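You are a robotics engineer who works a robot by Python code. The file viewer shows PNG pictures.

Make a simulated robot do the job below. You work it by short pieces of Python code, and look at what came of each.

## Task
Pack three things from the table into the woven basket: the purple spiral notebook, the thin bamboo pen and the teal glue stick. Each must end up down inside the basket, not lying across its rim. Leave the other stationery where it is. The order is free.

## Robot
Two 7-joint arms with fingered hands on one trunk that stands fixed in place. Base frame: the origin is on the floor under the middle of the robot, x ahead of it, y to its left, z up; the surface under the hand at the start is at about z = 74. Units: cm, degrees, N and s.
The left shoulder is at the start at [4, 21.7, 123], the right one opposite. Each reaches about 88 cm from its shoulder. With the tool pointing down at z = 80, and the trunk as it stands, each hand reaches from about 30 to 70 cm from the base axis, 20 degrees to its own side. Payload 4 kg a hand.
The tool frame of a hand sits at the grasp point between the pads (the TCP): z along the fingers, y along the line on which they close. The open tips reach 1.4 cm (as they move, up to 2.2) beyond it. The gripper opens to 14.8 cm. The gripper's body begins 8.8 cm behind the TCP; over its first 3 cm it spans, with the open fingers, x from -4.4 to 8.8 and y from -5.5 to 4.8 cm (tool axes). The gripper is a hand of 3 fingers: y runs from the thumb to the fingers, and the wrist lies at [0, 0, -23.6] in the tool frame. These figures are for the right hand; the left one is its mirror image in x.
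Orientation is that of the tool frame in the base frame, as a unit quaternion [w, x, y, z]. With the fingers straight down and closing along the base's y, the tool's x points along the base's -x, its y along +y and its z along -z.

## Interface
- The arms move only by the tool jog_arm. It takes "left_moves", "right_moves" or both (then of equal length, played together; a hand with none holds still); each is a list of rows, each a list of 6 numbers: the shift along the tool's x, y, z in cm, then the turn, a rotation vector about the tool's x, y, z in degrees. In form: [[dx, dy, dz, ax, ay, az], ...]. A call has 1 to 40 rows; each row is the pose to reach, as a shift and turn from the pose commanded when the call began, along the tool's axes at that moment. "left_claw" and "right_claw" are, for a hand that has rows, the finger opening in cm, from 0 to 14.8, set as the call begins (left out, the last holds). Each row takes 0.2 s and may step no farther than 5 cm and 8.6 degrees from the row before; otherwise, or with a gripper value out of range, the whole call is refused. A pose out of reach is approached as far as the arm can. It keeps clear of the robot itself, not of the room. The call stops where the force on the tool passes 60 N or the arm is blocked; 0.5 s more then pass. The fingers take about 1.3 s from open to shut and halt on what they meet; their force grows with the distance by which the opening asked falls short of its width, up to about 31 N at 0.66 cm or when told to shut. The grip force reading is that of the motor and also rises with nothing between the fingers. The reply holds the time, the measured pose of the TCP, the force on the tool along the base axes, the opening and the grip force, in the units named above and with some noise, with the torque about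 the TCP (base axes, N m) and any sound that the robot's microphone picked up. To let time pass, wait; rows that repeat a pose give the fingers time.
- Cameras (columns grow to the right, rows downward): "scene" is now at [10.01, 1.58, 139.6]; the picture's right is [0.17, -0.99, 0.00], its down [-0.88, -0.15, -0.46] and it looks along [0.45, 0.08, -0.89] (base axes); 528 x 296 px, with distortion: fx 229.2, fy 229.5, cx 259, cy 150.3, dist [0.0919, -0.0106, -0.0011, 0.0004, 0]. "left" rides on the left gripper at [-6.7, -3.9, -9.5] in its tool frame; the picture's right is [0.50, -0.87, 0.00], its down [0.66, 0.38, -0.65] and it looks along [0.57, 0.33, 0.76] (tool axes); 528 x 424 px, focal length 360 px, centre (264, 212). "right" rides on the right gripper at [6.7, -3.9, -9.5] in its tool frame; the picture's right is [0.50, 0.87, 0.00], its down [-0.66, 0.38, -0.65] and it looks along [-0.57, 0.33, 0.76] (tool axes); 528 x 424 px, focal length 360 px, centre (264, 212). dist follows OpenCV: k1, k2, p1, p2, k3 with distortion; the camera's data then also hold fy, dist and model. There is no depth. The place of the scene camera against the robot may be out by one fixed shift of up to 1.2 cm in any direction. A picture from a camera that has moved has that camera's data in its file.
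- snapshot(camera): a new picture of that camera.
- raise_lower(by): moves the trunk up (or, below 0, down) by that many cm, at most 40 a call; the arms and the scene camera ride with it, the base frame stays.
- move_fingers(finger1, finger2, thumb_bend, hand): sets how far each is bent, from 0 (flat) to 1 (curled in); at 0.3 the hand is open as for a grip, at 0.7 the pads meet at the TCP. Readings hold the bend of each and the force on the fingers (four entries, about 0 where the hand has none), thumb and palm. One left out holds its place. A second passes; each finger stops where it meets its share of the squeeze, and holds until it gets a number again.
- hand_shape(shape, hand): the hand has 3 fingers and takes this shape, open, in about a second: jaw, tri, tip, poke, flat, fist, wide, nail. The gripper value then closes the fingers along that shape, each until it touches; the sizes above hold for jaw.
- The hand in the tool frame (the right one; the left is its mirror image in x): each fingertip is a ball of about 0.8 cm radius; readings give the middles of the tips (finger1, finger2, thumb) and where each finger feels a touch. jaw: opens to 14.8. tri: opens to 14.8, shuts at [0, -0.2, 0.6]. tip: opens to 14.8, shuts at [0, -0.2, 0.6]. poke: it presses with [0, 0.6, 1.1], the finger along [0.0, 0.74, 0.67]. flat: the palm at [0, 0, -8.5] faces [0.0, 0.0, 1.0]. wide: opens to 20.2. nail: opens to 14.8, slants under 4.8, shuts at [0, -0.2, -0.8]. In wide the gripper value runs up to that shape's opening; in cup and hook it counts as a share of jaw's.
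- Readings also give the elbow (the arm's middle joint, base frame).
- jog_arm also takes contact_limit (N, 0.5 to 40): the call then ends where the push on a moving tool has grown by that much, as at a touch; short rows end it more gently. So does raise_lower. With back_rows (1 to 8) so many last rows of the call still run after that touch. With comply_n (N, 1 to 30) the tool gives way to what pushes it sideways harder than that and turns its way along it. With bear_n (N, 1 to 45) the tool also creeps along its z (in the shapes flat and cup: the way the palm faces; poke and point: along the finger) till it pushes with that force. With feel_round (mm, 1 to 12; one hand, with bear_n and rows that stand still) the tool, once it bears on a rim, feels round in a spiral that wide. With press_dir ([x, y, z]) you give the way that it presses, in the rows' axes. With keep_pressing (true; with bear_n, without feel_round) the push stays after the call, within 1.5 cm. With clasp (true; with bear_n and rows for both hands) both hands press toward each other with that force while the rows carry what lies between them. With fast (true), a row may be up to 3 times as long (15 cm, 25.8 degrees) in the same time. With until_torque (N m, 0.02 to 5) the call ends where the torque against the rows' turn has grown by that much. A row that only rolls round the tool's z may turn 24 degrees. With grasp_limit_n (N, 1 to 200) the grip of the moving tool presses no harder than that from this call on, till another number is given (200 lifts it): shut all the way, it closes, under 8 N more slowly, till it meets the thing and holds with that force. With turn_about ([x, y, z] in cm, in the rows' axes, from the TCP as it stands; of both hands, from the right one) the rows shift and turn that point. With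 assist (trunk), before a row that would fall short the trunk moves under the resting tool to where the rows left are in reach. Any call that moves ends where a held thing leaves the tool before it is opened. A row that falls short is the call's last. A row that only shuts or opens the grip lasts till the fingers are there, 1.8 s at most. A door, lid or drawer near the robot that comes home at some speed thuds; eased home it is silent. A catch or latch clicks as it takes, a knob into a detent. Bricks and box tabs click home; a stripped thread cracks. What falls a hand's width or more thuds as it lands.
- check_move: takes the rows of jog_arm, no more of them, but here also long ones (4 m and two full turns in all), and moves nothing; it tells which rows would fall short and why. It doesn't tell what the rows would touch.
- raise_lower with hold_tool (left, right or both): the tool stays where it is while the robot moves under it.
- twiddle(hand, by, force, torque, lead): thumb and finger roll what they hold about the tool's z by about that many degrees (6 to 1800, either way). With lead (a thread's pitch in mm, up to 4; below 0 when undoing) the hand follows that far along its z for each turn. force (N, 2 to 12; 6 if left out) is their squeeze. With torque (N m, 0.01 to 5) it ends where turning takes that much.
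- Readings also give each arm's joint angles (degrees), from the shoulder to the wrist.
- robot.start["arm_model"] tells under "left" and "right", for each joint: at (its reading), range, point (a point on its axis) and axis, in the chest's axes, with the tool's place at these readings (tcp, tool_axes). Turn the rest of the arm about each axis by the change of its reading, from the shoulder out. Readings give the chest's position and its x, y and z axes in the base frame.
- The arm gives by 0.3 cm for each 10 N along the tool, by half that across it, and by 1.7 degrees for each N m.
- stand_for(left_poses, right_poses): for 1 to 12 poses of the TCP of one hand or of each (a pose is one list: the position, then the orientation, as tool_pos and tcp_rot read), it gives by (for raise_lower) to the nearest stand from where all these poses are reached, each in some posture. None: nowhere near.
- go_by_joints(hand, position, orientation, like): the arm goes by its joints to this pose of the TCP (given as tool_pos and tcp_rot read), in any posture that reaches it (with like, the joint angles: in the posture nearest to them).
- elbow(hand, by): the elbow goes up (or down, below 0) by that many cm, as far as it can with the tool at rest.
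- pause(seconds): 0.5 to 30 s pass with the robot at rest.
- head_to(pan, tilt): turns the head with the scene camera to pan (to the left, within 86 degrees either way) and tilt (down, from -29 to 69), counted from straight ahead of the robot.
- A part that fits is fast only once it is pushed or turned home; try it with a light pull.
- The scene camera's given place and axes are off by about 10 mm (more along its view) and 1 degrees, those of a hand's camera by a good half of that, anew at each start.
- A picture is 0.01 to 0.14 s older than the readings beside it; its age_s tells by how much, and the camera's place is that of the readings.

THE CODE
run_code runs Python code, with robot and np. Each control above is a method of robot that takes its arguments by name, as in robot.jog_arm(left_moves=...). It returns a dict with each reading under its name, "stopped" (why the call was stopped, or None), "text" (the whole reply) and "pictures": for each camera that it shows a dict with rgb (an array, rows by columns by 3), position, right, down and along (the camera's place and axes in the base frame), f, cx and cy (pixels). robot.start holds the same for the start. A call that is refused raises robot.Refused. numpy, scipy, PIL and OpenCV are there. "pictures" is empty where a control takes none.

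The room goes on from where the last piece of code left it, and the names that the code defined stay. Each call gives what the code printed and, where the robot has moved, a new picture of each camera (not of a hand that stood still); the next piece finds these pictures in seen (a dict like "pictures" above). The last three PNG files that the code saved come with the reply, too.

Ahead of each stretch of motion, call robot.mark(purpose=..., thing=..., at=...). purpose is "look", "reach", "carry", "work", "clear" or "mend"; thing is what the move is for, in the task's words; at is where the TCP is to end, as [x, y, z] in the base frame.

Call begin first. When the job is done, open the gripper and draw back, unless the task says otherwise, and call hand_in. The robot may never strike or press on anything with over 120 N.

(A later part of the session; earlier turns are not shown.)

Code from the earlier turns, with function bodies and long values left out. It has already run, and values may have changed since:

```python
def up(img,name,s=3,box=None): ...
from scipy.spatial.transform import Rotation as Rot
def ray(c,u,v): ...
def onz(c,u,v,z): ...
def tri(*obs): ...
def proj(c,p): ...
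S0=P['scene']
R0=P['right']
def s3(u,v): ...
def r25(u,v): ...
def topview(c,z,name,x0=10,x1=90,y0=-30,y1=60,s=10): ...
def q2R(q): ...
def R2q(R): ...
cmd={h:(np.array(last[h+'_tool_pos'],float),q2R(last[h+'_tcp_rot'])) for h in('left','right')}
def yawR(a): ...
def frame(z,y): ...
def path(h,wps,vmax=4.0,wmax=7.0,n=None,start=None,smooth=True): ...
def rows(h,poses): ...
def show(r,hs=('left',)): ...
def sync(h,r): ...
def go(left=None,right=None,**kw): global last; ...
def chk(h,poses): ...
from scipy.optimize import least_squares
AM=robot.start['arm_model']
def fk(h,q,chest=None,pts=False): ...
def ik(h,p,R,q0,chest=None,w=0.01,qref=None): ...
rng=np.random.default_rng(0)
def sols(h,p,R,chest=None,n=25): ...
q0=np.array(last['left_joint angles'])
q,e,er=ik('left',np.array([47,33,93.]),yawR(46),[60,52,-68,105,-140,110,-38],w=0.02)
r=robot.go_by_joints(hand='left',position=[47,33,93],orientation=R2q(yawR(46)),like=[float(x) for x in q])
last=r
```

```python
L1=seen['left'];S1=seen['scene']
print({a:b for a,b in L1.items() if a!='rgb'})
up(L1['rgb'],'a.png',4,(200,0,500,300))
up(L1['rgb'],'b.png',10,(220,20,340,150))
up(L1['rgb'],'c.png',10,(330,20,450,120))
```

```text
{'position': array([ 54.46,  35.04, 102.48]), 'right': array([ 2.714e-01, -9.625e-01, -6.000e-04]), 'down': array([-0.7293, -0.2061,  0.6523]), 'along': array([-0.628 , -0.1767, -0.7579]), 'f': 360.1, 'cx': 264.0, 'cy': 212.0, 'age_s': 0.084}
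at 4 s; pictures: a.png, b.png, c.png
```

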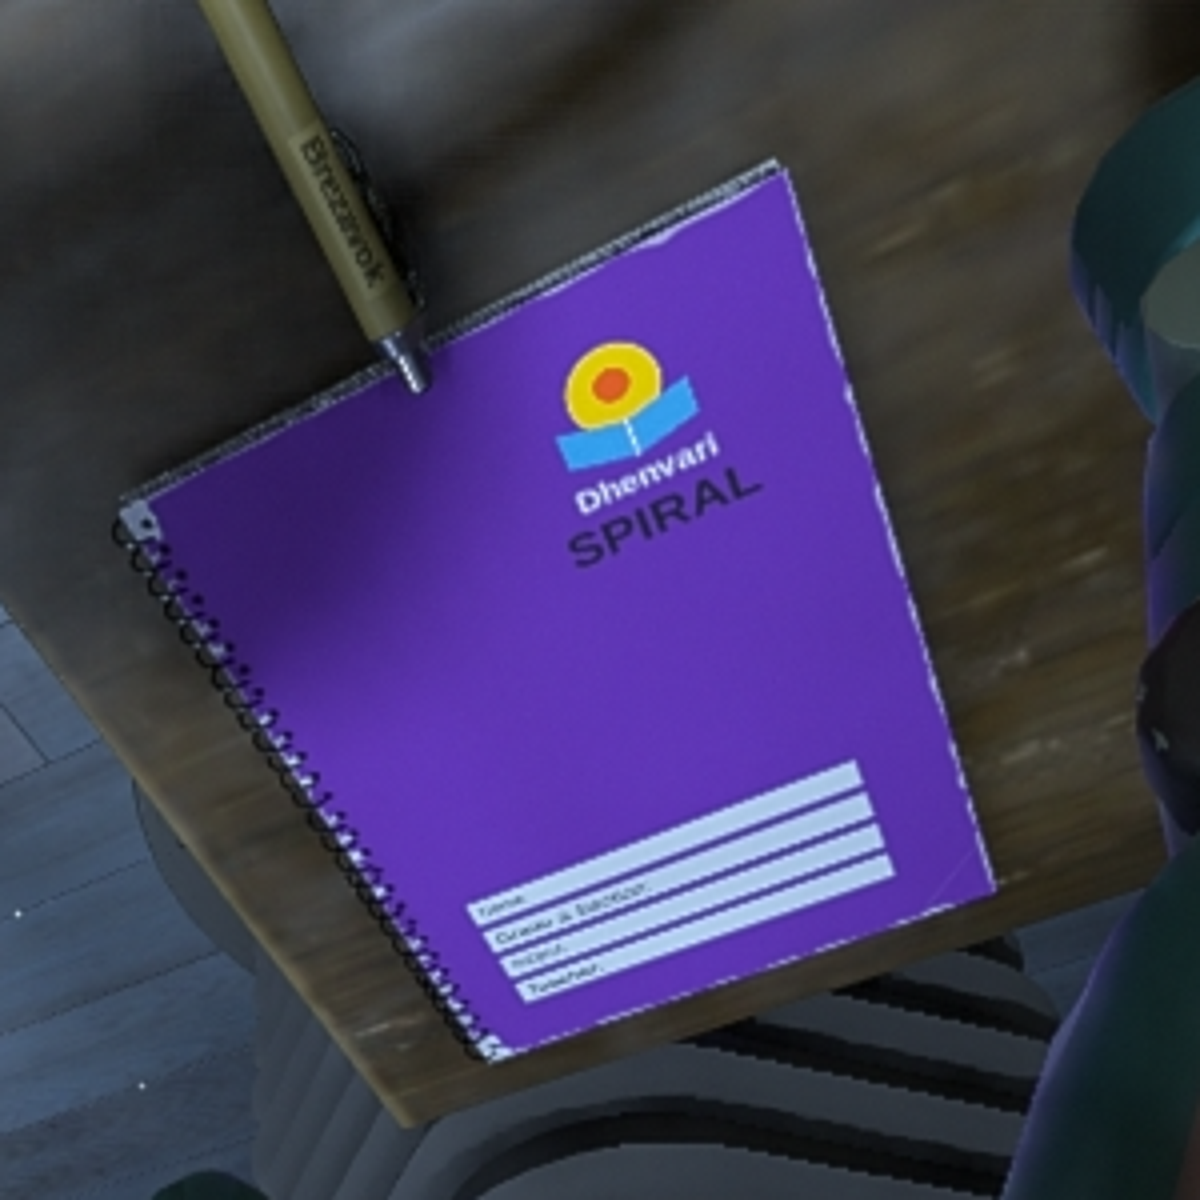

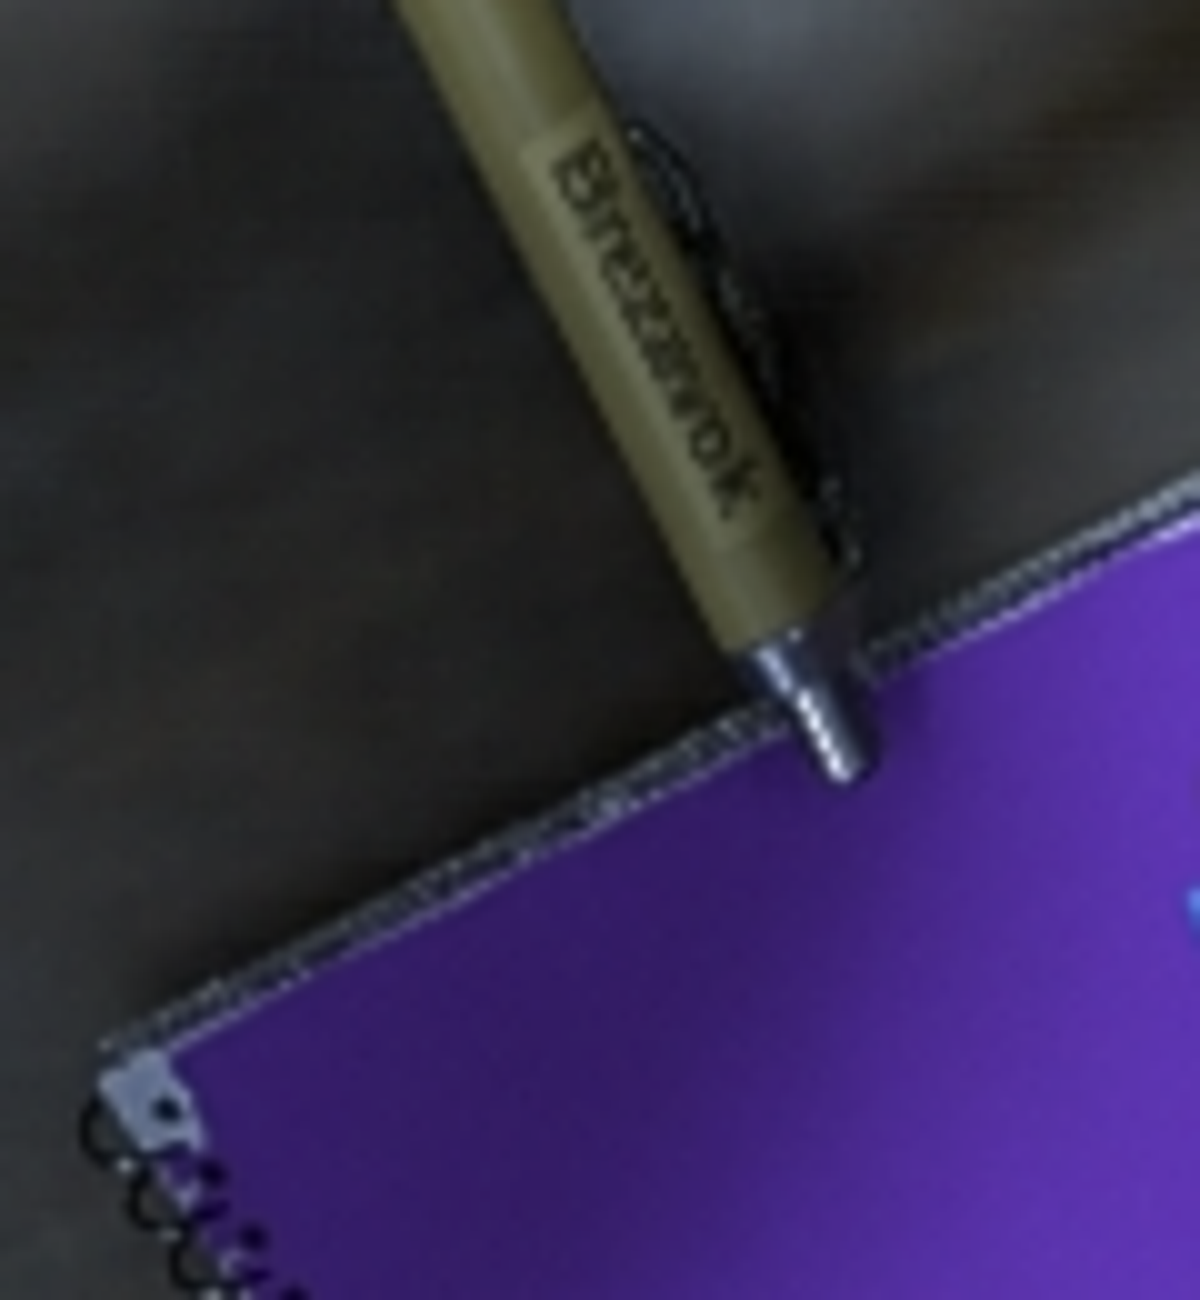

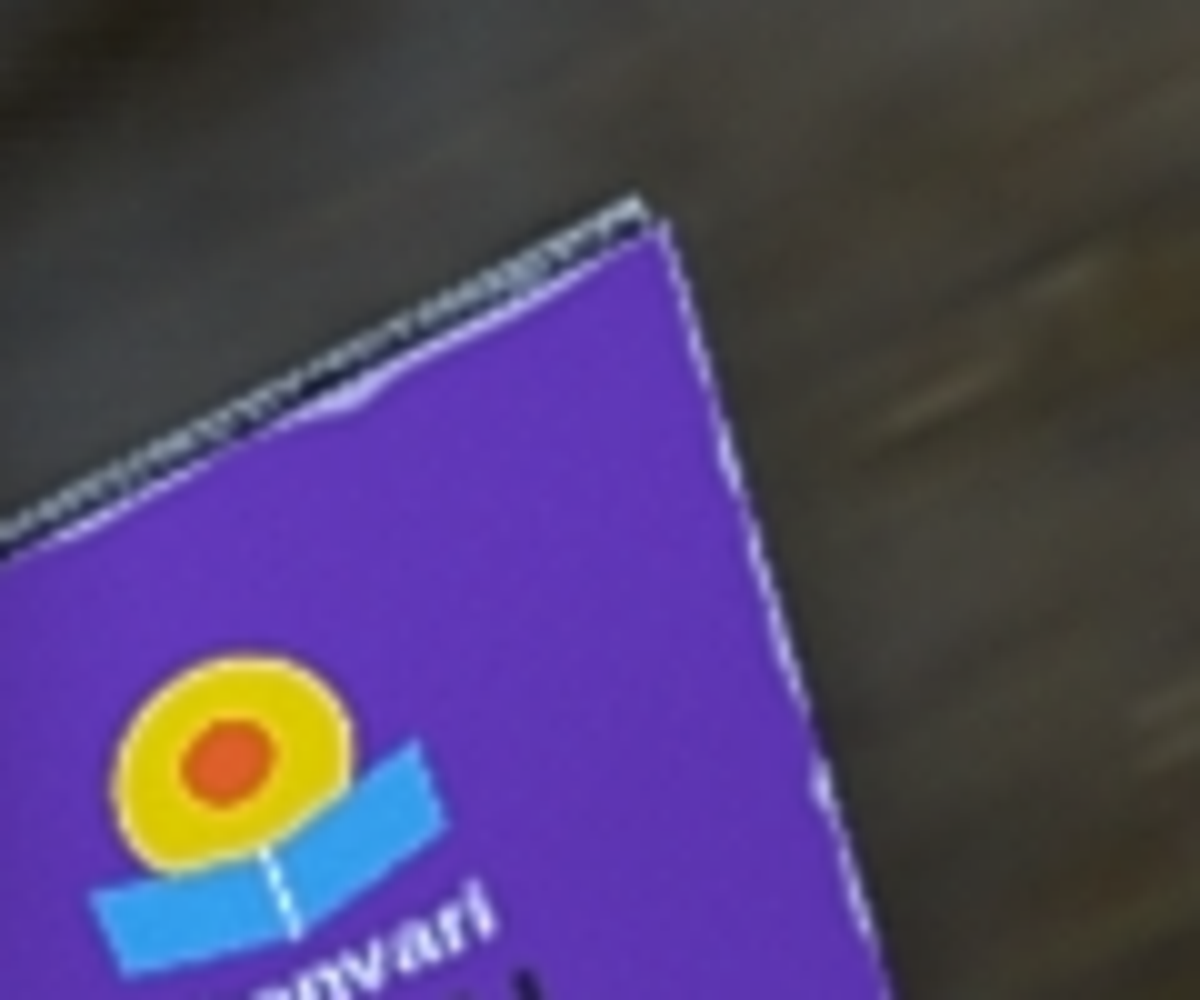

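```python
def l4(u,v): return (L1,200+u/4-.375,v/4-.375)
def r8(u,v): return (R0,390+u/8-.44,70+v/8-.44)
def s8(u,v): return (S0,100+u/8-.44,50+v/8-.44)
print('logo',tri(l4(610,384),r8(199,210)),tri(l4(610,384),s8(905,706)),tri(l4(610,384),r8(199,210),s8(905,706)))
print('corner',tri(l4(787,169),r25(952,304)),tri(l4(787,169),s8(965,616)))
print('pen end',tri(l4(420,388),r8(433,275)))
print('pen collar',tri(l4(390,328),r8(425,377)))
for z in (74.5,75,75.5,76,76.5):
    C=[onz(*l4(*p),z) for p in [(787,169),(121,510),(492,1062),(996,889)]]
    print(z,[c[:2].round(1) for c in C],[round(np.linalg.norm(C[i]-C[i-1]),2) for i in range(4)])
z=75.5
top=onz(*l4(787,169),z)
for dz in (.5,.7,.9,1.1): print(dz,(proj(L1,top-[0,0,dz])-[330,20])*10+4.5)
print('table',[onz(*l4(*p),74.7).round(1) for p in [(0,603),(200,862),(403,1129),(800,993),(1145,886)]],onz(L1,84,0,74.7).round(1))
print('pen',[onz(*l4(*p),75.7).round(1) for p in [(420,388),(390,328),(232,0)]],[onz(*r8(*p),75.7).round(1) for p in [(433,275),(425,377),(392,882),(380,950)]])
```

```text
logo (array([44.75, 24.79, 73.7 ]), [0.03, 0.03]) (array([45.16, 23.98, 73.38]), [0.83, 0.83]) (array([44.98, 24.2 , 73.85]), [0.63, 0.54, 1.11])
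corner (array([49.5 , 23.41, 73.82]), [0.02, 0.02]) (array([49.92, 22.55, 73.27]), [0.78, 0.78])
pen end (array([43.67, 28.61, 73.97]), [0.08, 0.08])
pen collar (array([44.85, 29.65, 74.33]), [0.01, 0.01])
74.5 [array([49.6, 23.7]), array([39.7, 33.9]), array([25.2, 19.7]), array([35.2,  9.5])] [np.float64(20.22), np.float64(14.29), np.float64(20.29), np.float64(14.26)]
75 [array([49.7, 23.9]), array([39.9, 33.9]), array([25.7, 19.9]), array([35.6, 10. ])] [np.float64(19.85), np.float64(14.03), np.float64(19.93), np.float64(14.0)]
75.5 [array([49.8, 24.1]), array([40.2, 33.9]), array([26.3, 20.2]), array([35.9, 10.4])] [np.float64(19.49), np.float64(13.78), np.float64(19.56), np.float64(13.75)]
76 [array([49.9, 24.3]), array([40.5, 34. ]), array([26.8, 20.5]), array([36.3, 10.9])] [np.float64(19.13), np.float64(13.52), np.float64(19.2), np.float64(13.49)]
76.5 [array([50. , 24.5]), array([40.7, 34. ]), array([27.3, 20.8]), array([36.6, 11.3])] [np.float64(18.77), np.float64(13.27), np.float64(18.84), np.float64(13.24)]
0.5 [649.0373511  203.13202058]
0.7 [641.39975725 195.04727   ]
0.9 [633.85126715 187.05683991]
1.1 [626.39033053 179.15908928]
table [array([36.8, 36. , 74.7]), array([30.6, 29.9, 74.7]), array([21.8, 21.2, 74.7]), array([30.5, 12.6, 74.7]), array([36.5,  6. , 74.7])] [46.3 45.4 74.7]
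pen [array([44.4, 29. , 75.7]), array([45.3, 29.9, 75.7]), array([49.7, 34.1, 75.7])] [array([43.4, 27.5, 75.7]), array([44.6, 28.7, 75.7]), array([51.7, 35.7, 75.7]), array([52.9, 36.7, 75.7])]
at 4 s; pictures: none, as the robot has not moved
```

```python
robot.mark(purpose='reach',thing='thin bamboo pen',at=[48.4,33.3,79])
r=robot.hand_shape(shape='nail',hand='left');last=r
r=go(left=path('left',[([48.3,33.3,79],yawR(45))],vmax=3),left_claw=4.2)
```

```text
t 6.4 stopped None
left {'tool_pos': [48.29, 33.04, 78.89], 'tcp_rot': [0.0, -0.381, 0.925, -0.001], 'contact_force': [0.4, 0.1, 0.3], 'ft_torque': [0.03, 0.01, 0.05], 'finger_gap': 5.17, 'finger_force': 12.4, 'shape': 'nail', 'bend': [0.62, 0.62, 0.43], 'finger forces': [0.0, 0.1, 0.0, 0.1, 0.0, 0.0], 'fingertips': [[-2.53, 1.52, -0.9], [2.55, 1.57, -0.85], [0.03, -3.36, -0.45]], 'joint angles': [52.7, 50.4, -70.2, 91.6, -142.8, 96.7, -35.5], 'elbow': [24.93, 47.79, 108.62]}
at 6 s; pictures: scene, left
```

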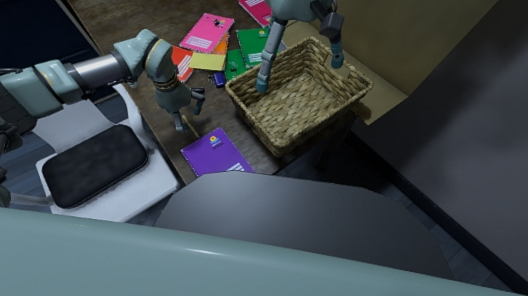

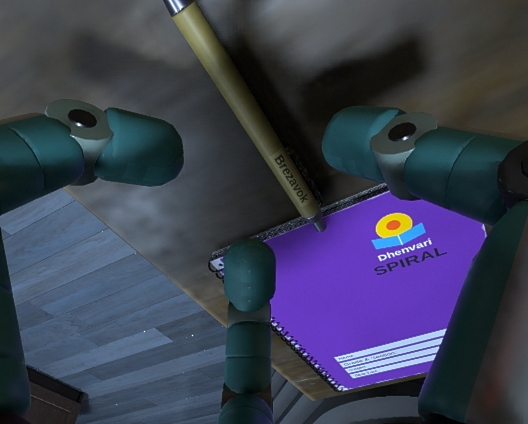

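```python
r=robot.snapshot(camera='left'); L2=r['pictures']['left']; print(r['text'])
r=robot.snapshot(camera='right'); R2=r['pictures']['right']
up(L2['rgb'],'a.png',3)
up(L2['rgb'],'b.png',6,(190,160,440,300))
up(R2['rgb'],'c.png',5,(340,40,528,260))
```

```text
taken
at 7 s; pictures: a.png, b.png, c.png
```

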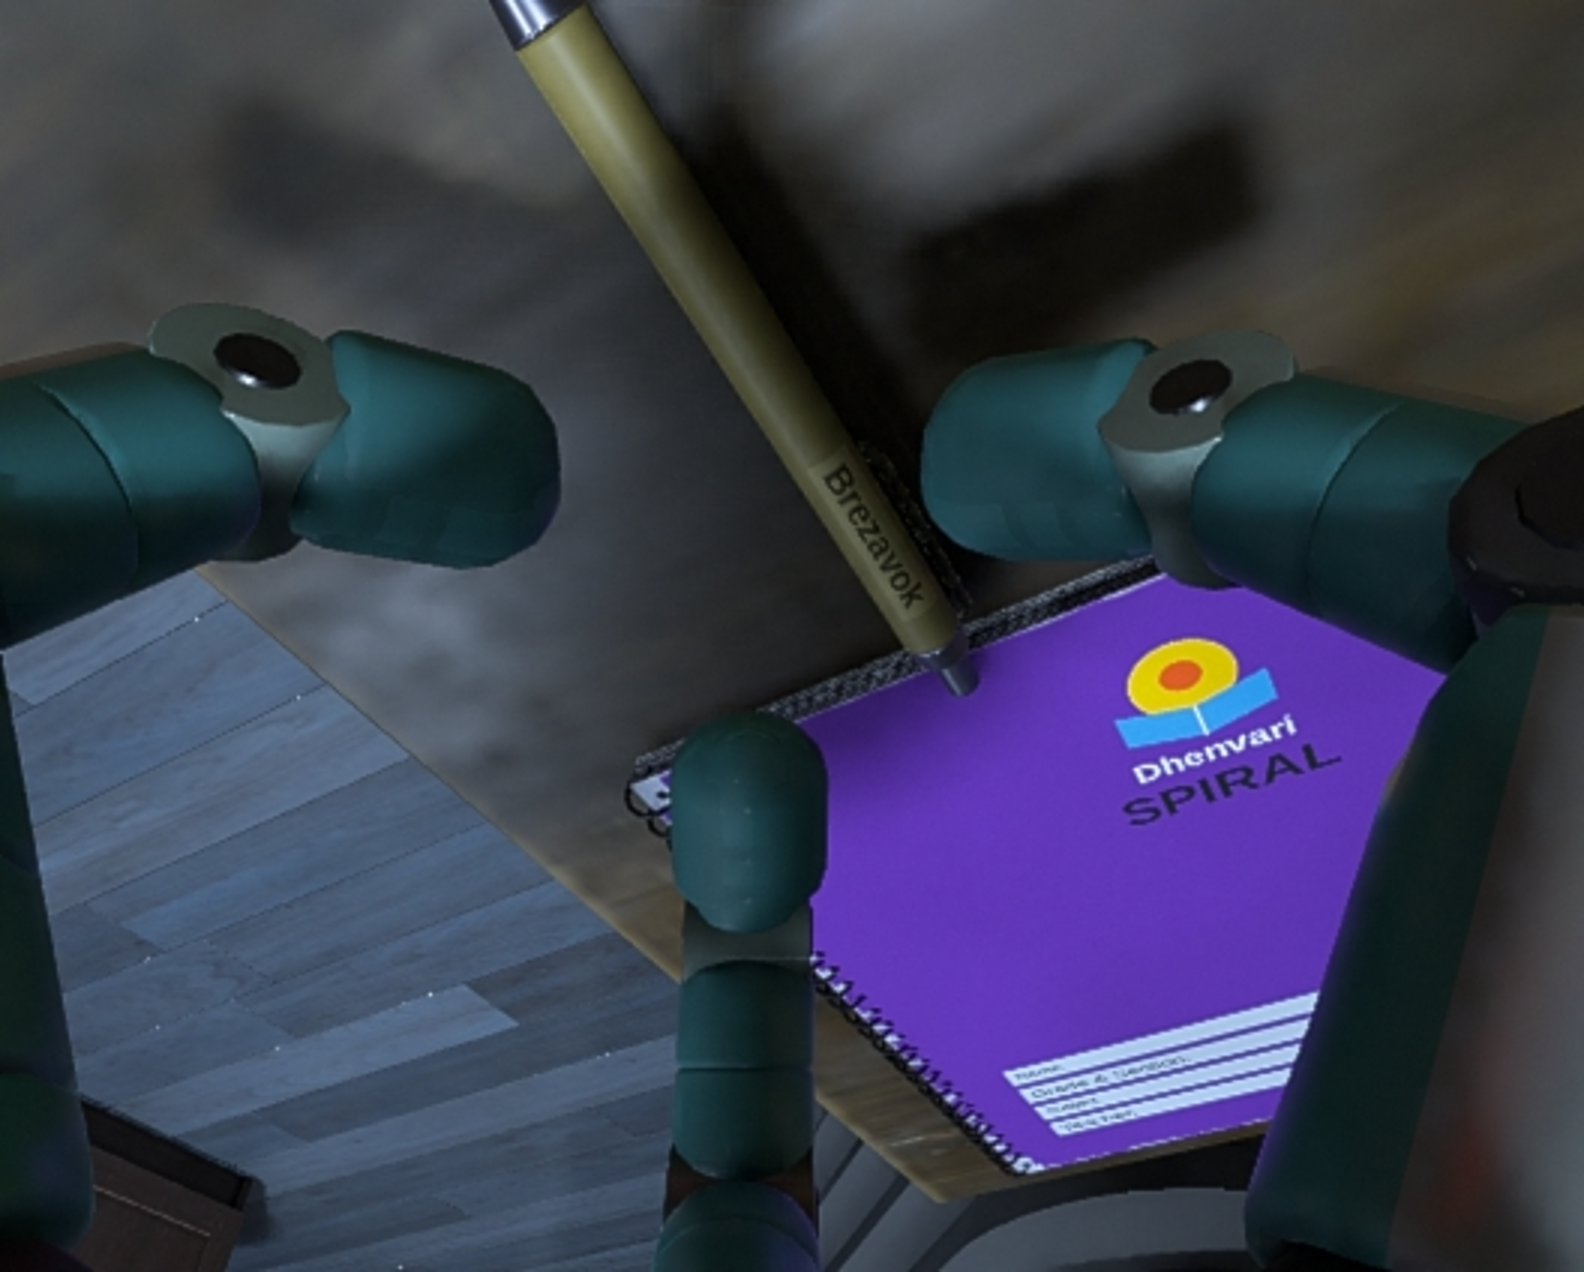

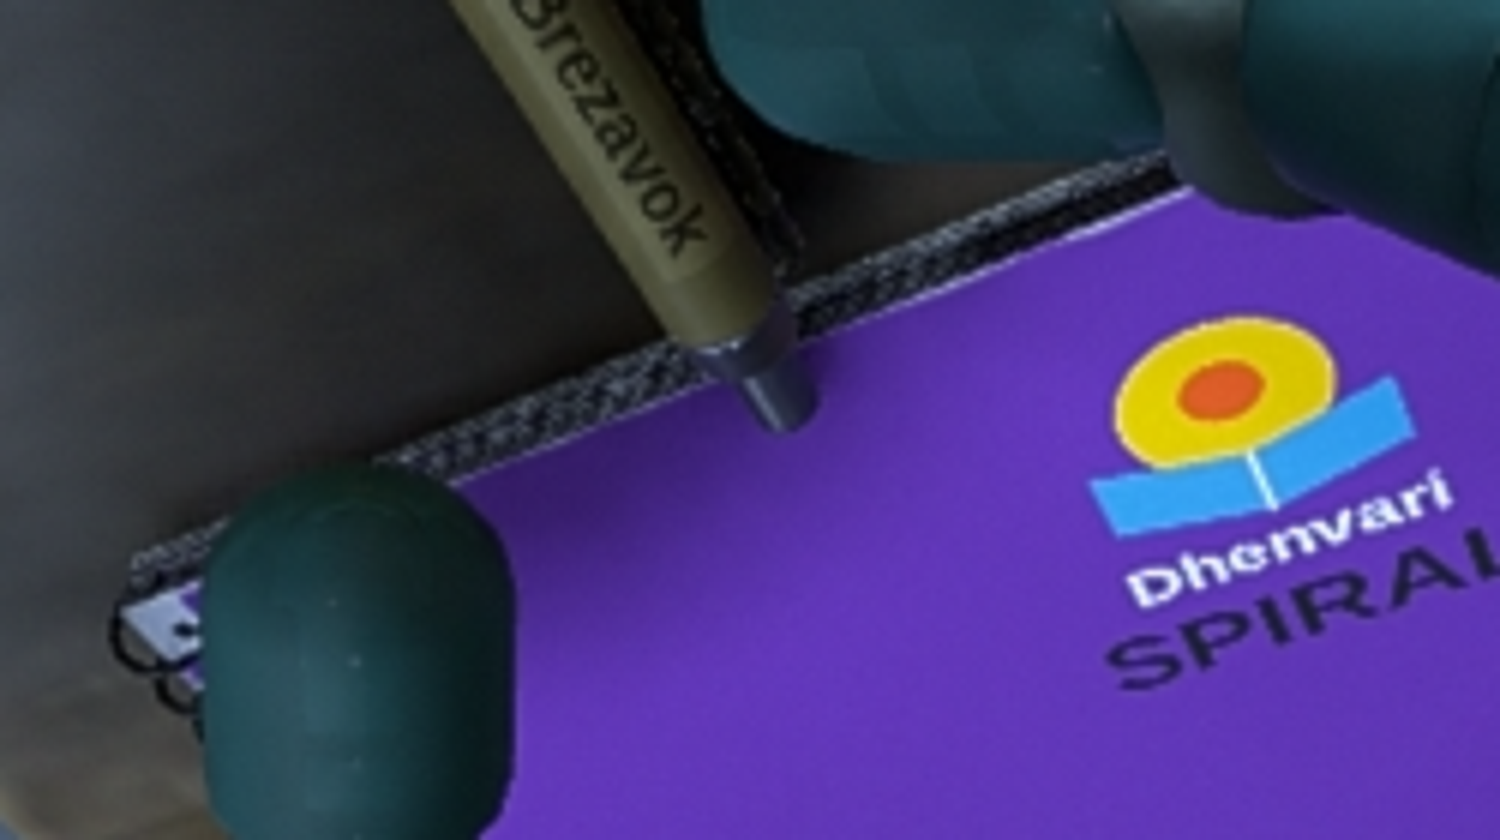

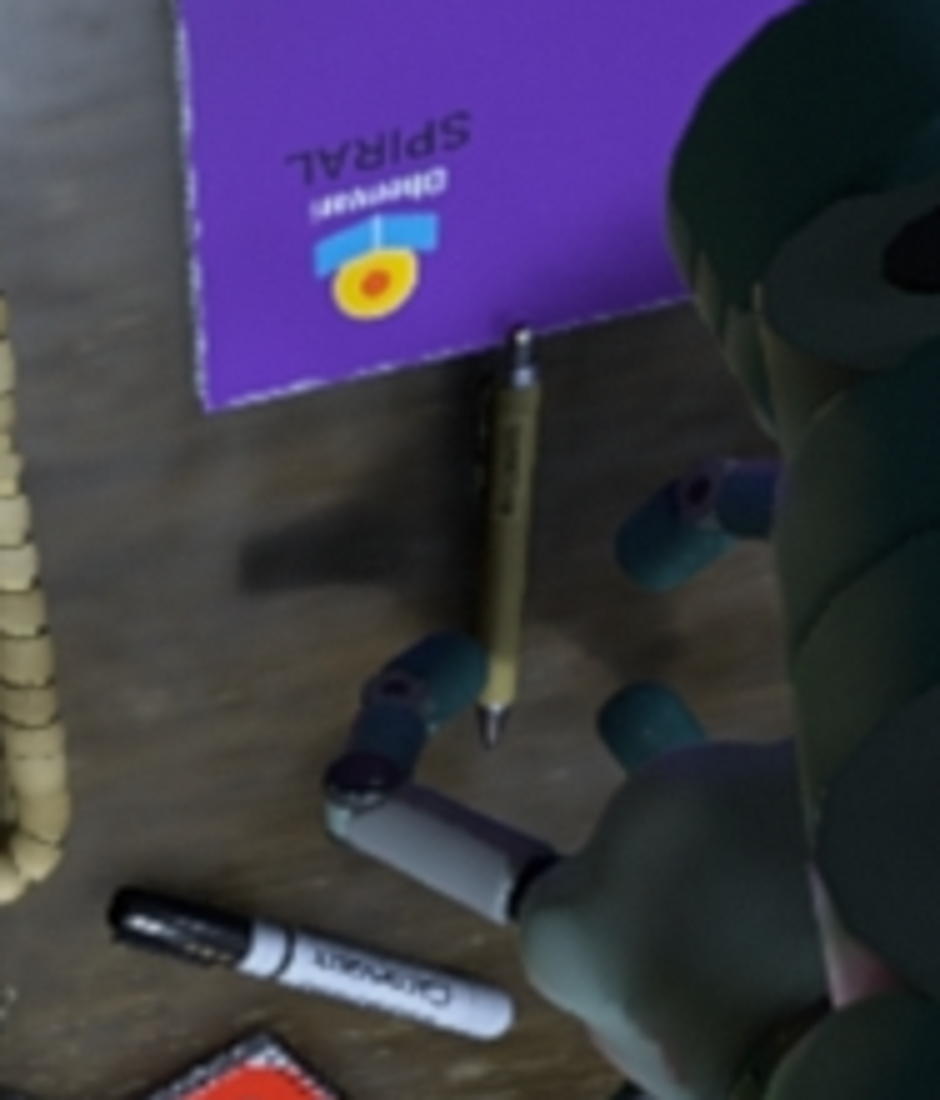

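```python
def m3(u,v): return (L2,u/3-.33,v/3-.33)
def m6(u,v): return (L2,190+u/6-.42,160+v/6-.42)
print({a:b for a,b in L2.items() if a!='rgb'})
print('logo',tri(l4(610,384),m6(1222,391)))
print('corner spiral',tri(l4(121,510),m6(122,607)))
print('label tl',tri(l4(467,905),m3(1003,1072)))
print('label bl',tri(l4(524,1002),m3(1060,1137)))
print('nb near corner',tri(l4(492,1062),m3(1020,1177)))
print('table corner',tri(l4(403,1129),m3(940,1203)))
print('pen end',tri(l4(420,388),m6(795,420)))
print('pen collar',tri(l4(390,328),m6(735,318)))
for z in (74,74.4,74.8): print(z,onz(*m3(552,25),z-.3).round(2),onz(*m6(735,318),z+.3).round(2))
top=onz(*m6(122,607),74.2)
for dz in (.5,.7,.9,1.1): print(dz,(proj(L2,top-[0,0,dz])-[190,160])*6+2.5)
p,R=cmd['left']
for t in [[-2.53,1.52,-0.9],[2.55,1.57,-0.85],[0,-2.95,-0.9]]:
    w=p+R.apply(t); print(w.round(2),proj(L2,w)*3+1,(proj(R2,w)-[340,40])*5+2)
```

```text
{'position': array([55.77, 35.04, 88.3 ]), 'right': array([ 0.2554, -0.9668,  0.0017]), 'down': array([-0.7321, -0.1923,  0.6534]), 'along': array([-0.6314, -0.1682, -0.7571]), 'f': 360.1, 'cx': 264.0, 'cy': 212.0, 'age_s': 0.093}
logo (array([44.93, 24.99, 74.22]), [0.04, 0.04])
corner spiral (array([39.46, 33.95, 74.11]), [0.05, 0.05])
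label tl (array([30.55, 22.51, 74.09]), [0.05, 0.05])
label bl (array([27.52, 19.57, 74.15]), [0.02, 0.02])
nb near corner (array([24.87, 19.6 , 74.2 ]), [0.12, 0.12])
table corner (array([20.05, 20.46, 73.19]), [0.02, 0.02])
pen end (array([43.98, 28.74, 74.64]), [0.02, 0.02])
pen collar (array([44.99, 29.7 , 74.7 ]), [0.02, 0.02])
74 [52.23 37.07 73.7 ] [44.68 29.53 74.3 ]
74.4 [52.32 37.01 74.1 ] [45.   29.69 74.7 ]
74.8 [52.42 36.95 74.5 ] [45.32 29.84 75.1 ]
0.5 [127.84296425 568.63709653]
0.7 [130.04157471 553.79218912]
0.9 [132.20959134 539.15384963]
1.1 [134.34764831 524.71779626]
[49.01 36.16 79.9 ] [500.44912108 558.46106227] [649.33640547 729.91606487]
[45.39 32.61 79.85] [767.60967615 843.00974528] [671.78001229 564.86191588]
[50.39 31.21 79.9 ] [1032.8466212  552.7606469] [473.47215248 689.16615117]
at 7 s; pictures: none, as the robot has not moved
```

```python
robot.mark(purpose='reach',thing='thin bamboo pen',at=[47.8,33.35,73.9])
Rp=yawR(45)
pp=[(np.array([48.1,33.3,77.8]),Rp),(np.array([47.9,33.35,76.6]),Rp),(np.array([47.8,33.35,75.5]),Rp)]+[(np.array([47.8,33.35,z]),Rp) for z in np.arange(75.1,72.9,-0.25)]
r=go(left=pp,contact_limit=3)
```

```text
t 10.1 stopped stopped in row 11 (left hand): the force on the tool changed by as much as was asked; the commanded pose now lies on the row's line, as far along as the tool got
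left {'tool_pos': [47.88, 33.34, 73.98], 'tcp_rot': [0.0, -0.381, 0.925, -0.001], 'contact_force': [-0.6, -0.1, 0.3], 'ft_torque': [0.0, 0.01, -0.01], 'finger_gap': 4.12, 'finger_force': 0.1, 'shape': 'nail', 'bend': [0.63, 0.63, 0.52], 'finger forces': [0.1, 0.1, 0.0, 0.0, 0.0, 0.0], 'fingertips': [[-2.6, 1.5, -0.77], [2.48, 1.35, -0.85], [0.0, -2.88, -0.81]], 'joint angles': [48.0, 48.0, -70.1, 86.1, -143.2, 90.1, -35.2], 'elbow': [24.46, 47.0, 105.96]}
at 10 s; pictures: scene, left
```

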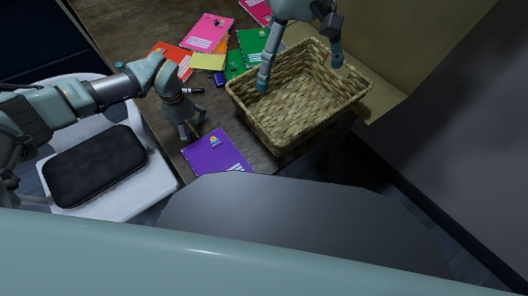

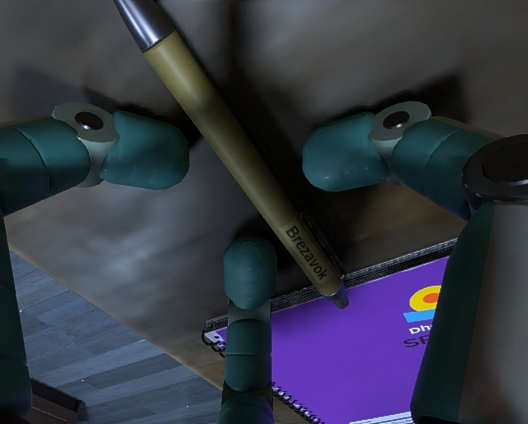

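```python
r=go(left=[cmd['left']]*3,left_claw=0,grasp_limit_n=6,bear_n=2)
print(r['text'][-300:])
```

```text
t 12.4 stopped None
left {'tool_pos': [47.75, 33.27, 73.97], 'tcp_rot': [0.0, -0.381, 0.925, -0.001], 'contact_force': [-0.7, -0.4, 1.3], 'mean force': [0.35, -0.67, 1.52], 'ft_torque': [-0.02, -0.01, 0.01], 'finger_gap': 0.97, 'finger_force': 6.0, 'shape': 'nail', 'bend': [0.74, 0.75, 0.59], 'finger forces': [3.4, 3.5, 0.0, 0.1, 6.3, 0.0], 'fingertips': [[-0.6, 0.52, -1.06], [0.76, 0.54, -1.03], [-0.05, -1.53, -0.78]], 'touch': [[-0.5, 0.17, -0.89], [0.59, 0.18, -0.86], [0.04, -0.95, -0.74]], 'joint angles': [47.9, 48.0, -70.1, 86.0, -143.2, 89.9, -35.2], 'elbow': [24.46, 47.0, 105.96]}
16.6, 137.6]
right_elbow: [40.08, -24.42, 129.05]
left joints allow a turn about the tool's z of: [150.0, -220.0]
trunk travel left (down, up): [-40.1, 10.5]
chest position: [0.58, 0.17, 122.96]
chest axes: [[1.0, 0.0, -0.0045], [0.0, 1.0, -0.0014], [0.0045, 0.0014, 1.0]]
head pan, tilt: [9.8, 62.4]
at 12 s; pictures: scene, left
```

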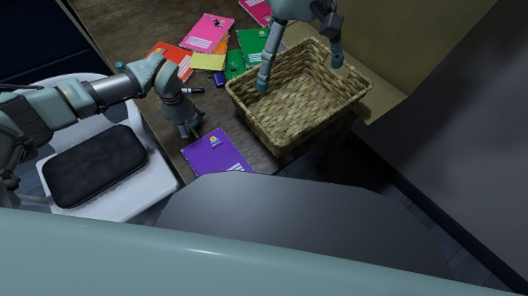

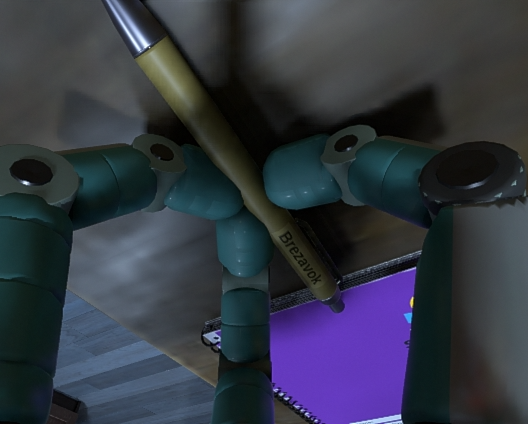

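```python
print('wall floor line',[onz(*s3(*p),0).round(0) for p in [(1060,405),(1300,630),(1560,870)]])
print('beige',[onz(*s3(*p),74).round(0) for p in [(1100,375),(1225,290),(900,65)]])
print('chair seat',[onz(*s3(*p),45).round(0) for p in [(540,555),(365,665),(110,490)]])
print('arm near',[onz(*s3(*p),66).round(0) for p in [(0,585),(60,598),(150,600)]],'far',[onz(*s3(*p),66).round(0) for p in [(405,360),(370,270),(250,228)]])
# basket from right camera: floor and rim
print('floor R',[onz(*r25(*p),75).round(1) for p in [(785,365),(283,472),(55,125),(720,10)]])
print('rim R',[onz(*r25(*p),89.5).round(1) for p in [(868,528),(222,655),(795,0),(0,75),(200,15)]])
print('rim S',[onz(*s3(*p),89.5).round(1) for p in [(683,257),(935,115),(1115,250),(835,432)]])
print('floor S',[onz(*s3(*p),75).round(1) for p in [(917,215),(1035,310)]],'outer base',onz(*s3(838,474),74).round(1))
print('cal: marker S',onz(*s3(614,270),74.9).round(1),'R',onz(*r25(905,553),74.9).round(1),'nb S',onz(*s8(965,616),74.7).round(1),'R',onz(*r25(952,304),74.7).round(1),'L',onz(*l4(787,169),74.15).round(1))
topview(R0,89.5,'a.png',30,85,-30,30,14);
```

```text
wall floor line [array([105., -49.,   0.]), array([ 60., -92.,   0.]), array([  28., -123.,    0.])]
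beige [array([ 59., -26.,  74.]), array([ 73., -41.,  74.]), array([109.,   1.,  74.])]
chair seat [array([36., 40., 45.]), array([18., 57., 45.]), array([ 36., 102.,  45.])]
arm near [array([19., 83., 66.]), array([19., 77., 66.]), array([20., 68., 66.])] far [array([52., 56., 66.]), array([65., 67., 66.]), array([69., 85., 66.])]
floor R [array([56.4, 17.4, 75. ]), array([77.2, -4.1, 75. ]), array([ 62.7, -18.2,  75. ]), array([43.9,  5.3, 75. ])]
rim R [array([54.8, 18.5, 89.5]), array([76.1, -2.7, 89.5]), array([40.8,  4.8, 89.5]), array([ 53.7, -13.8,  89.5]), array([49.3, -9.2, 89.5])]
rim S [array([54.5, 18.4, 89.5]), array([78. , -3.6, 89.5]), array([ 61.9, -21.5,  89.5]), array([38.2,  1.6, 89.5])]
floor S [array([79.1, -4.4, 75. ]), array([ 66.3, -19.1,  75. ])] outer base [41.9  0.6 74. ]
cal: marker S [63.9 31.  74.9] R [63.8 32.  74.9] nb S [49.7 21.6 74.7] R [49.3 22.9 74.7] L [49.6 23.5 74.2]
at 12 s; pictures: a.png
```

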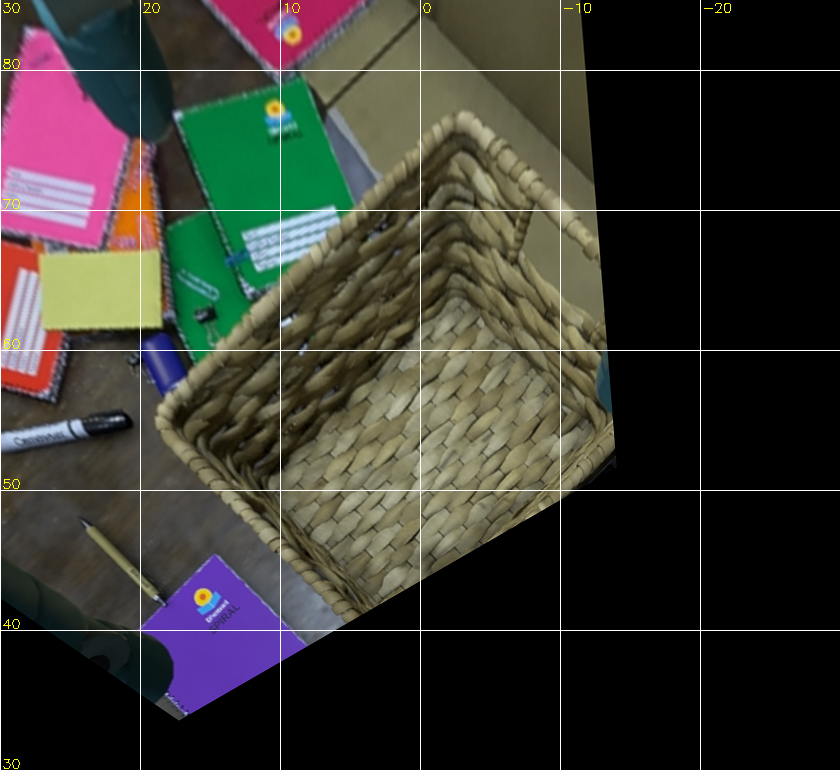

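```python
p0=cmd['left'][0]; Rp=yawR(45)
lift=[(p0+[0,0,dz],Rp) for dz in (0.6,1.4,2.6)]
pl=lift+path('left',[([48,32.5,86],Rp),([50,24,94.5],Rp),([52.5,11,94.5],Rp),([53,6.6,90],Rp)],start=lift[-1],vmax=3.6)
pr=path('right',[([34,-24,110],yawR(0))],vmax=3.6)
pr=pr+[pr[-1]]*(len(pl)-len(pr))
c=robot.check_move(left_moves=rows('left',pl),right_moves=rows('right',pr));print(len(pl),c['text'])
if 'every row' in c['text']:
    robot.mark(purpose='carry',thing='thin bamboo pen',at=[53,6.6,90])
    r=go(left=pl,right=pr)
```

```text
17 every row is in reach
left fingertips at the last pose, as now bent (base frame): [[53.3, 7.5, 90.8], [52.3, 6.5, 90.8], [54.3, 5.6, 90.6]]
right fingertips at the last pose, as now bent (base frame): [[26.9, -20.1, 109.6], [41.1, -20.1, 109.6], [34.0, -32.4, 109.6]]
t 17.1 stopped None
left {'tool_pos': [53.22, 6.58, 89.86], 'tcp_rot': [-0.001, -0.385, 0.923, 0.0], 'contact_force': [-1.1, 0.6, 0.7], 'ft_torque': [0.0, 0.0, 0.0], 'finger_gap': 0.94, 'finger_force': 5.6, 'shape': 'nail', 'bend': [0.75, 0.75, 0.6], 'finger forces': [3.3, 3.3, 0.1, 0.0, 4.5, 0.1], 'fingertips': [[-0.6, 0.52, -1.06], [0.73, 0.52, -1.12], [0.01, -1.38, -0.87]], 'touch': [[-0.52, 0.23, -0.98], [0.54, 0.2, -1.09], [-0.02, -0.87, -0.91]], 'joint angles': [73.5, 18.7, -81.0, 84.7, -142.6, 112.0, -16.7], 'elbow': [37.96, 30.45, 113.44]}
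right {'tool_pos': [34.24, -23.92, 110.12], 'tcp_rot': [-0.001, 0.0, 1.0, 0.001], 'contact_force': [0.6, 0.1, 0.3], 'ft_torque': [0.04, 0.03, -0.01], 'finger_gap': 14.76, 'finger_force': 0.1, 'shape': 'jaw', 'bend': [0.3, 0.3, 0.3], 'finger forces': [0.0, 0.1, 0.0, 0.0, 0.0, 0.0], 'fingertips': [[7.09, 4.09, 0.56], [-7.09, 4.1, 0.51], [-0.03, -8.22, 0.61]], 'joint angles': [103.6, 56.2, -82.0, 134.0, -113.1, 121.8, 127.8], 'elbow': [26.37, -50.23, 129.32]}
at 17 s; pictures: scene, right, left
```

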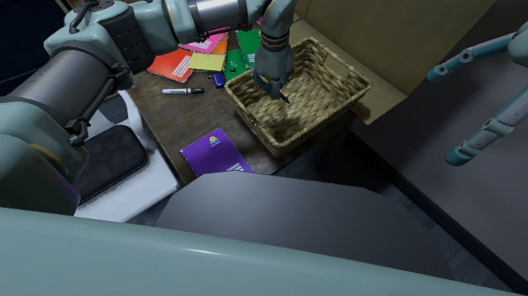

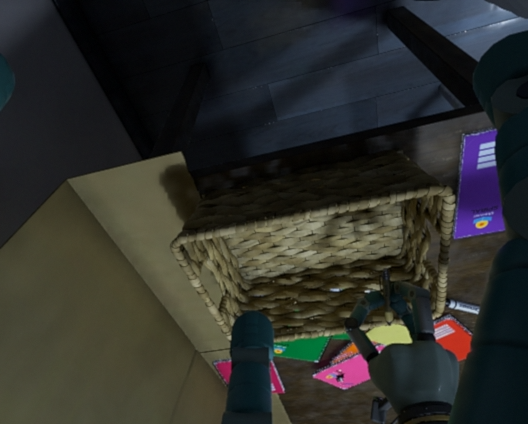

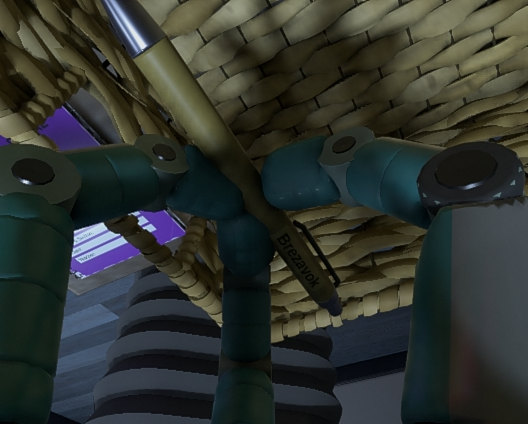

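```python
R3=seen['right'];L3=seen['left'];S3=seen['scene']
up(R3['rgb'],'a.png',4,(150,120,500,400))
im=R3['rgb'].copy()
print([onz(R3,u,v,87).round(1) for u,v in[(440,312),(235,342),(175,243),(449,191)]])
print(tri((R3,440,312),r25(868,528)))
print(tri((R3,175,243),s3(1115,250)),tri((R3,449,191),s3(835,432)),tri((R3,449,191),(L3,225,335)))
up(L3['rgb'],'b.png',2.5)
```

```text
[array([55.9, 20.4, 87. ]), array([79.9, -3.4, 87. ]), array([ 62. , -21.2,  87. ]), array([38.5,  2.7, 87. ])]
(array([55.93, 20.15, 87.22]), [0.19, 0.19])
(array([ 61.29, -21.5 ,  88.83]), [0.87, 0.87]) (array([38.33,  1.51, 88.53]), [0.35, 0.35]) (array([38.74,  4.74, 85.79]), [0.69, 0.69])
at 17 s; pictures: a.png, b.png
```

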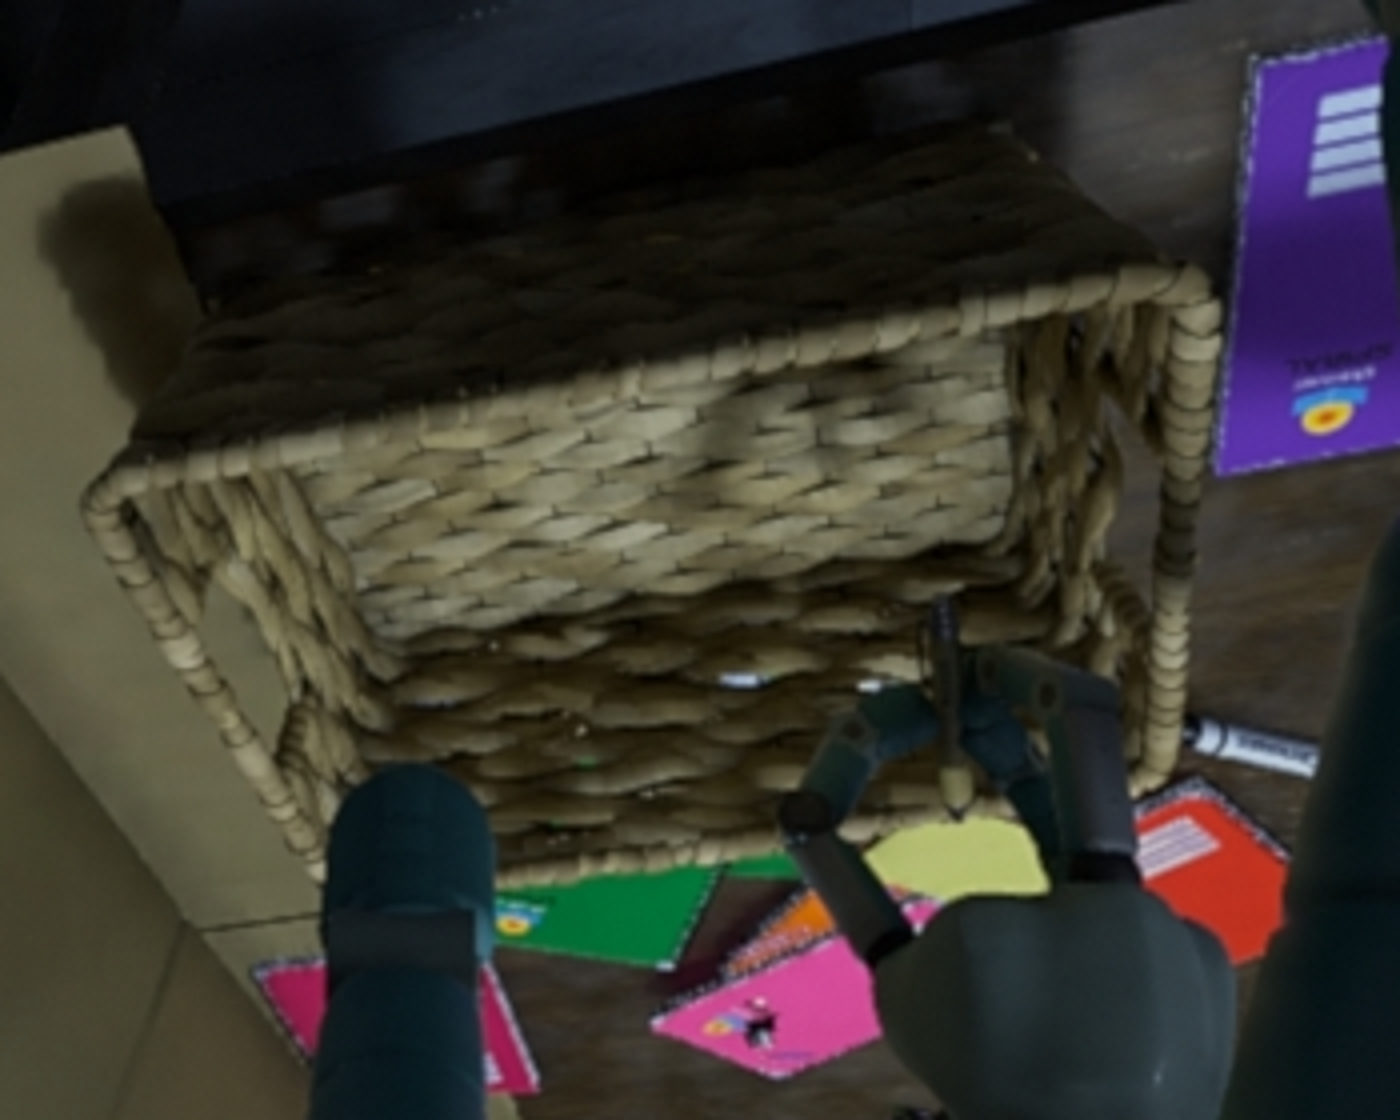

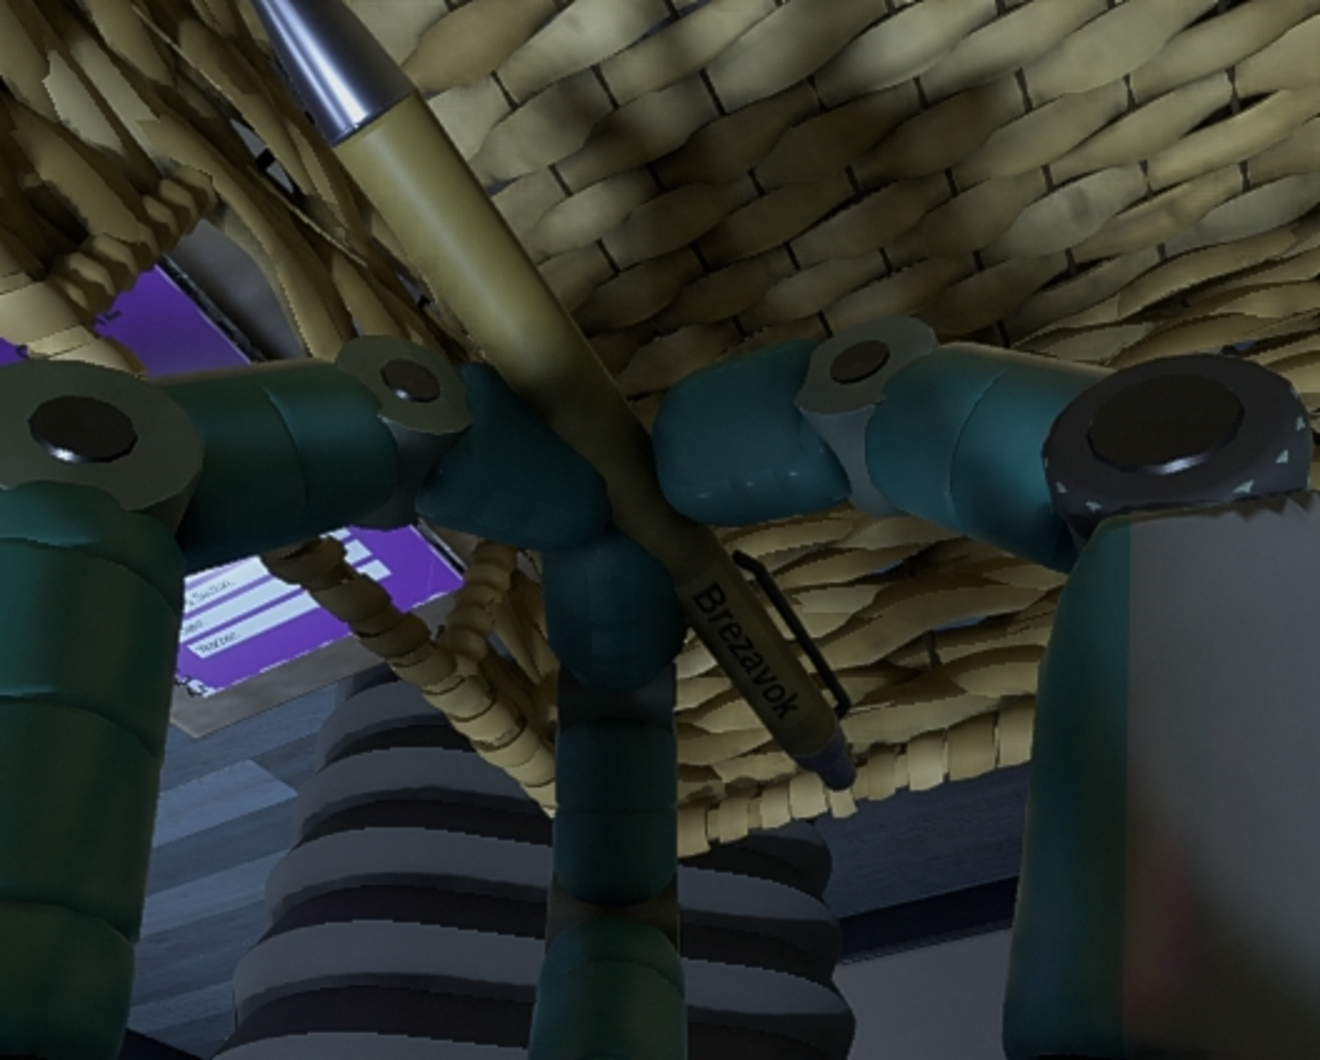

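```python
robot.mark(purpose='carry',thing='thin bamboo pen',at=[52.4,5.7,75.2])
r=go(left=path('left',[([52.4,5.7,79],Rp)],vmax=3.5))
r=go(left=[(np.array([52.4,5.7,z]),Rp) for z in np.arange(78.5,73.9,-0.4)],contact_limit=2.5)
```

```text
t 18.6 stopped None
left {'tool_pos': [52.59, 5.78, 78.76], 'tcp_rot': [-0.001, -0.385, 0.923, 0.001], 'contact_force': [-0.1, -0.7, 0.2], 'ft_torque': [-0.01, -0.02, 0.02], 'finger_gap': 0.94, 'finger_force': 5.9, 'shape': 'nail', 'bend': [0.75, 0.75, 0.6], 'finger forces': [3.3, 3.2, 0.0, 0.1, 4.6, 0.0], 'fingertips': [[-0.6, 0.52, -1.06], [0.73, 0.52, -1.12], [0.01, -1.38, -0.87]], 'touch': [[-0.41, 0.14, -0.99], [0.57, 0.27, -1.01], [0.04, -0.89, -0.88]], 'joint angles': [64.2, 15.3, -85.0, 75.8, -143.9, 98.4, -13.7], 'elbow': [36.39, 28.14, 107.69]}
t 21.4 stopped stopped in row 12 (left hand): the force on the tool changed by as much as was asked; the commanded pose now lies on the row's line, as far along as the tool got
left {'tool_pos': [52.61, 5.74, 74.77], 'tcp_rot': [-0.001, -0.385, 0.923, 0.0], 'contact_force': [-0.5, 0.3, 0.6], 'ft_torque': [-0.02, -0.01, 0.02], 'finger_gap': 0.99, 'finger_force': 6.4, 'shape': 'nail', 'bend': [0.75, 0.75, 0.6], 'finger forces': [3.5, 3.4, 0.0, 0.1, 4.9, 0.0], 'fingertips': [[-0.6, 0.52, -1.06], [0.73, 0.52, -1.12], [0.01, -1.38, -0.87]], 'touch': [[-0.49, 0.32, -1.04], [0.44, 0.27, -1.03], [0.02, -0.99, -0.86]], 'joint angles': [60.7, 13.7, -85.3, 70.5, -144.4, 93.5, -14.3], 'elbow': [35.56, 27.44, 105.6]}
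at 21 s; pictures: scene, left
```

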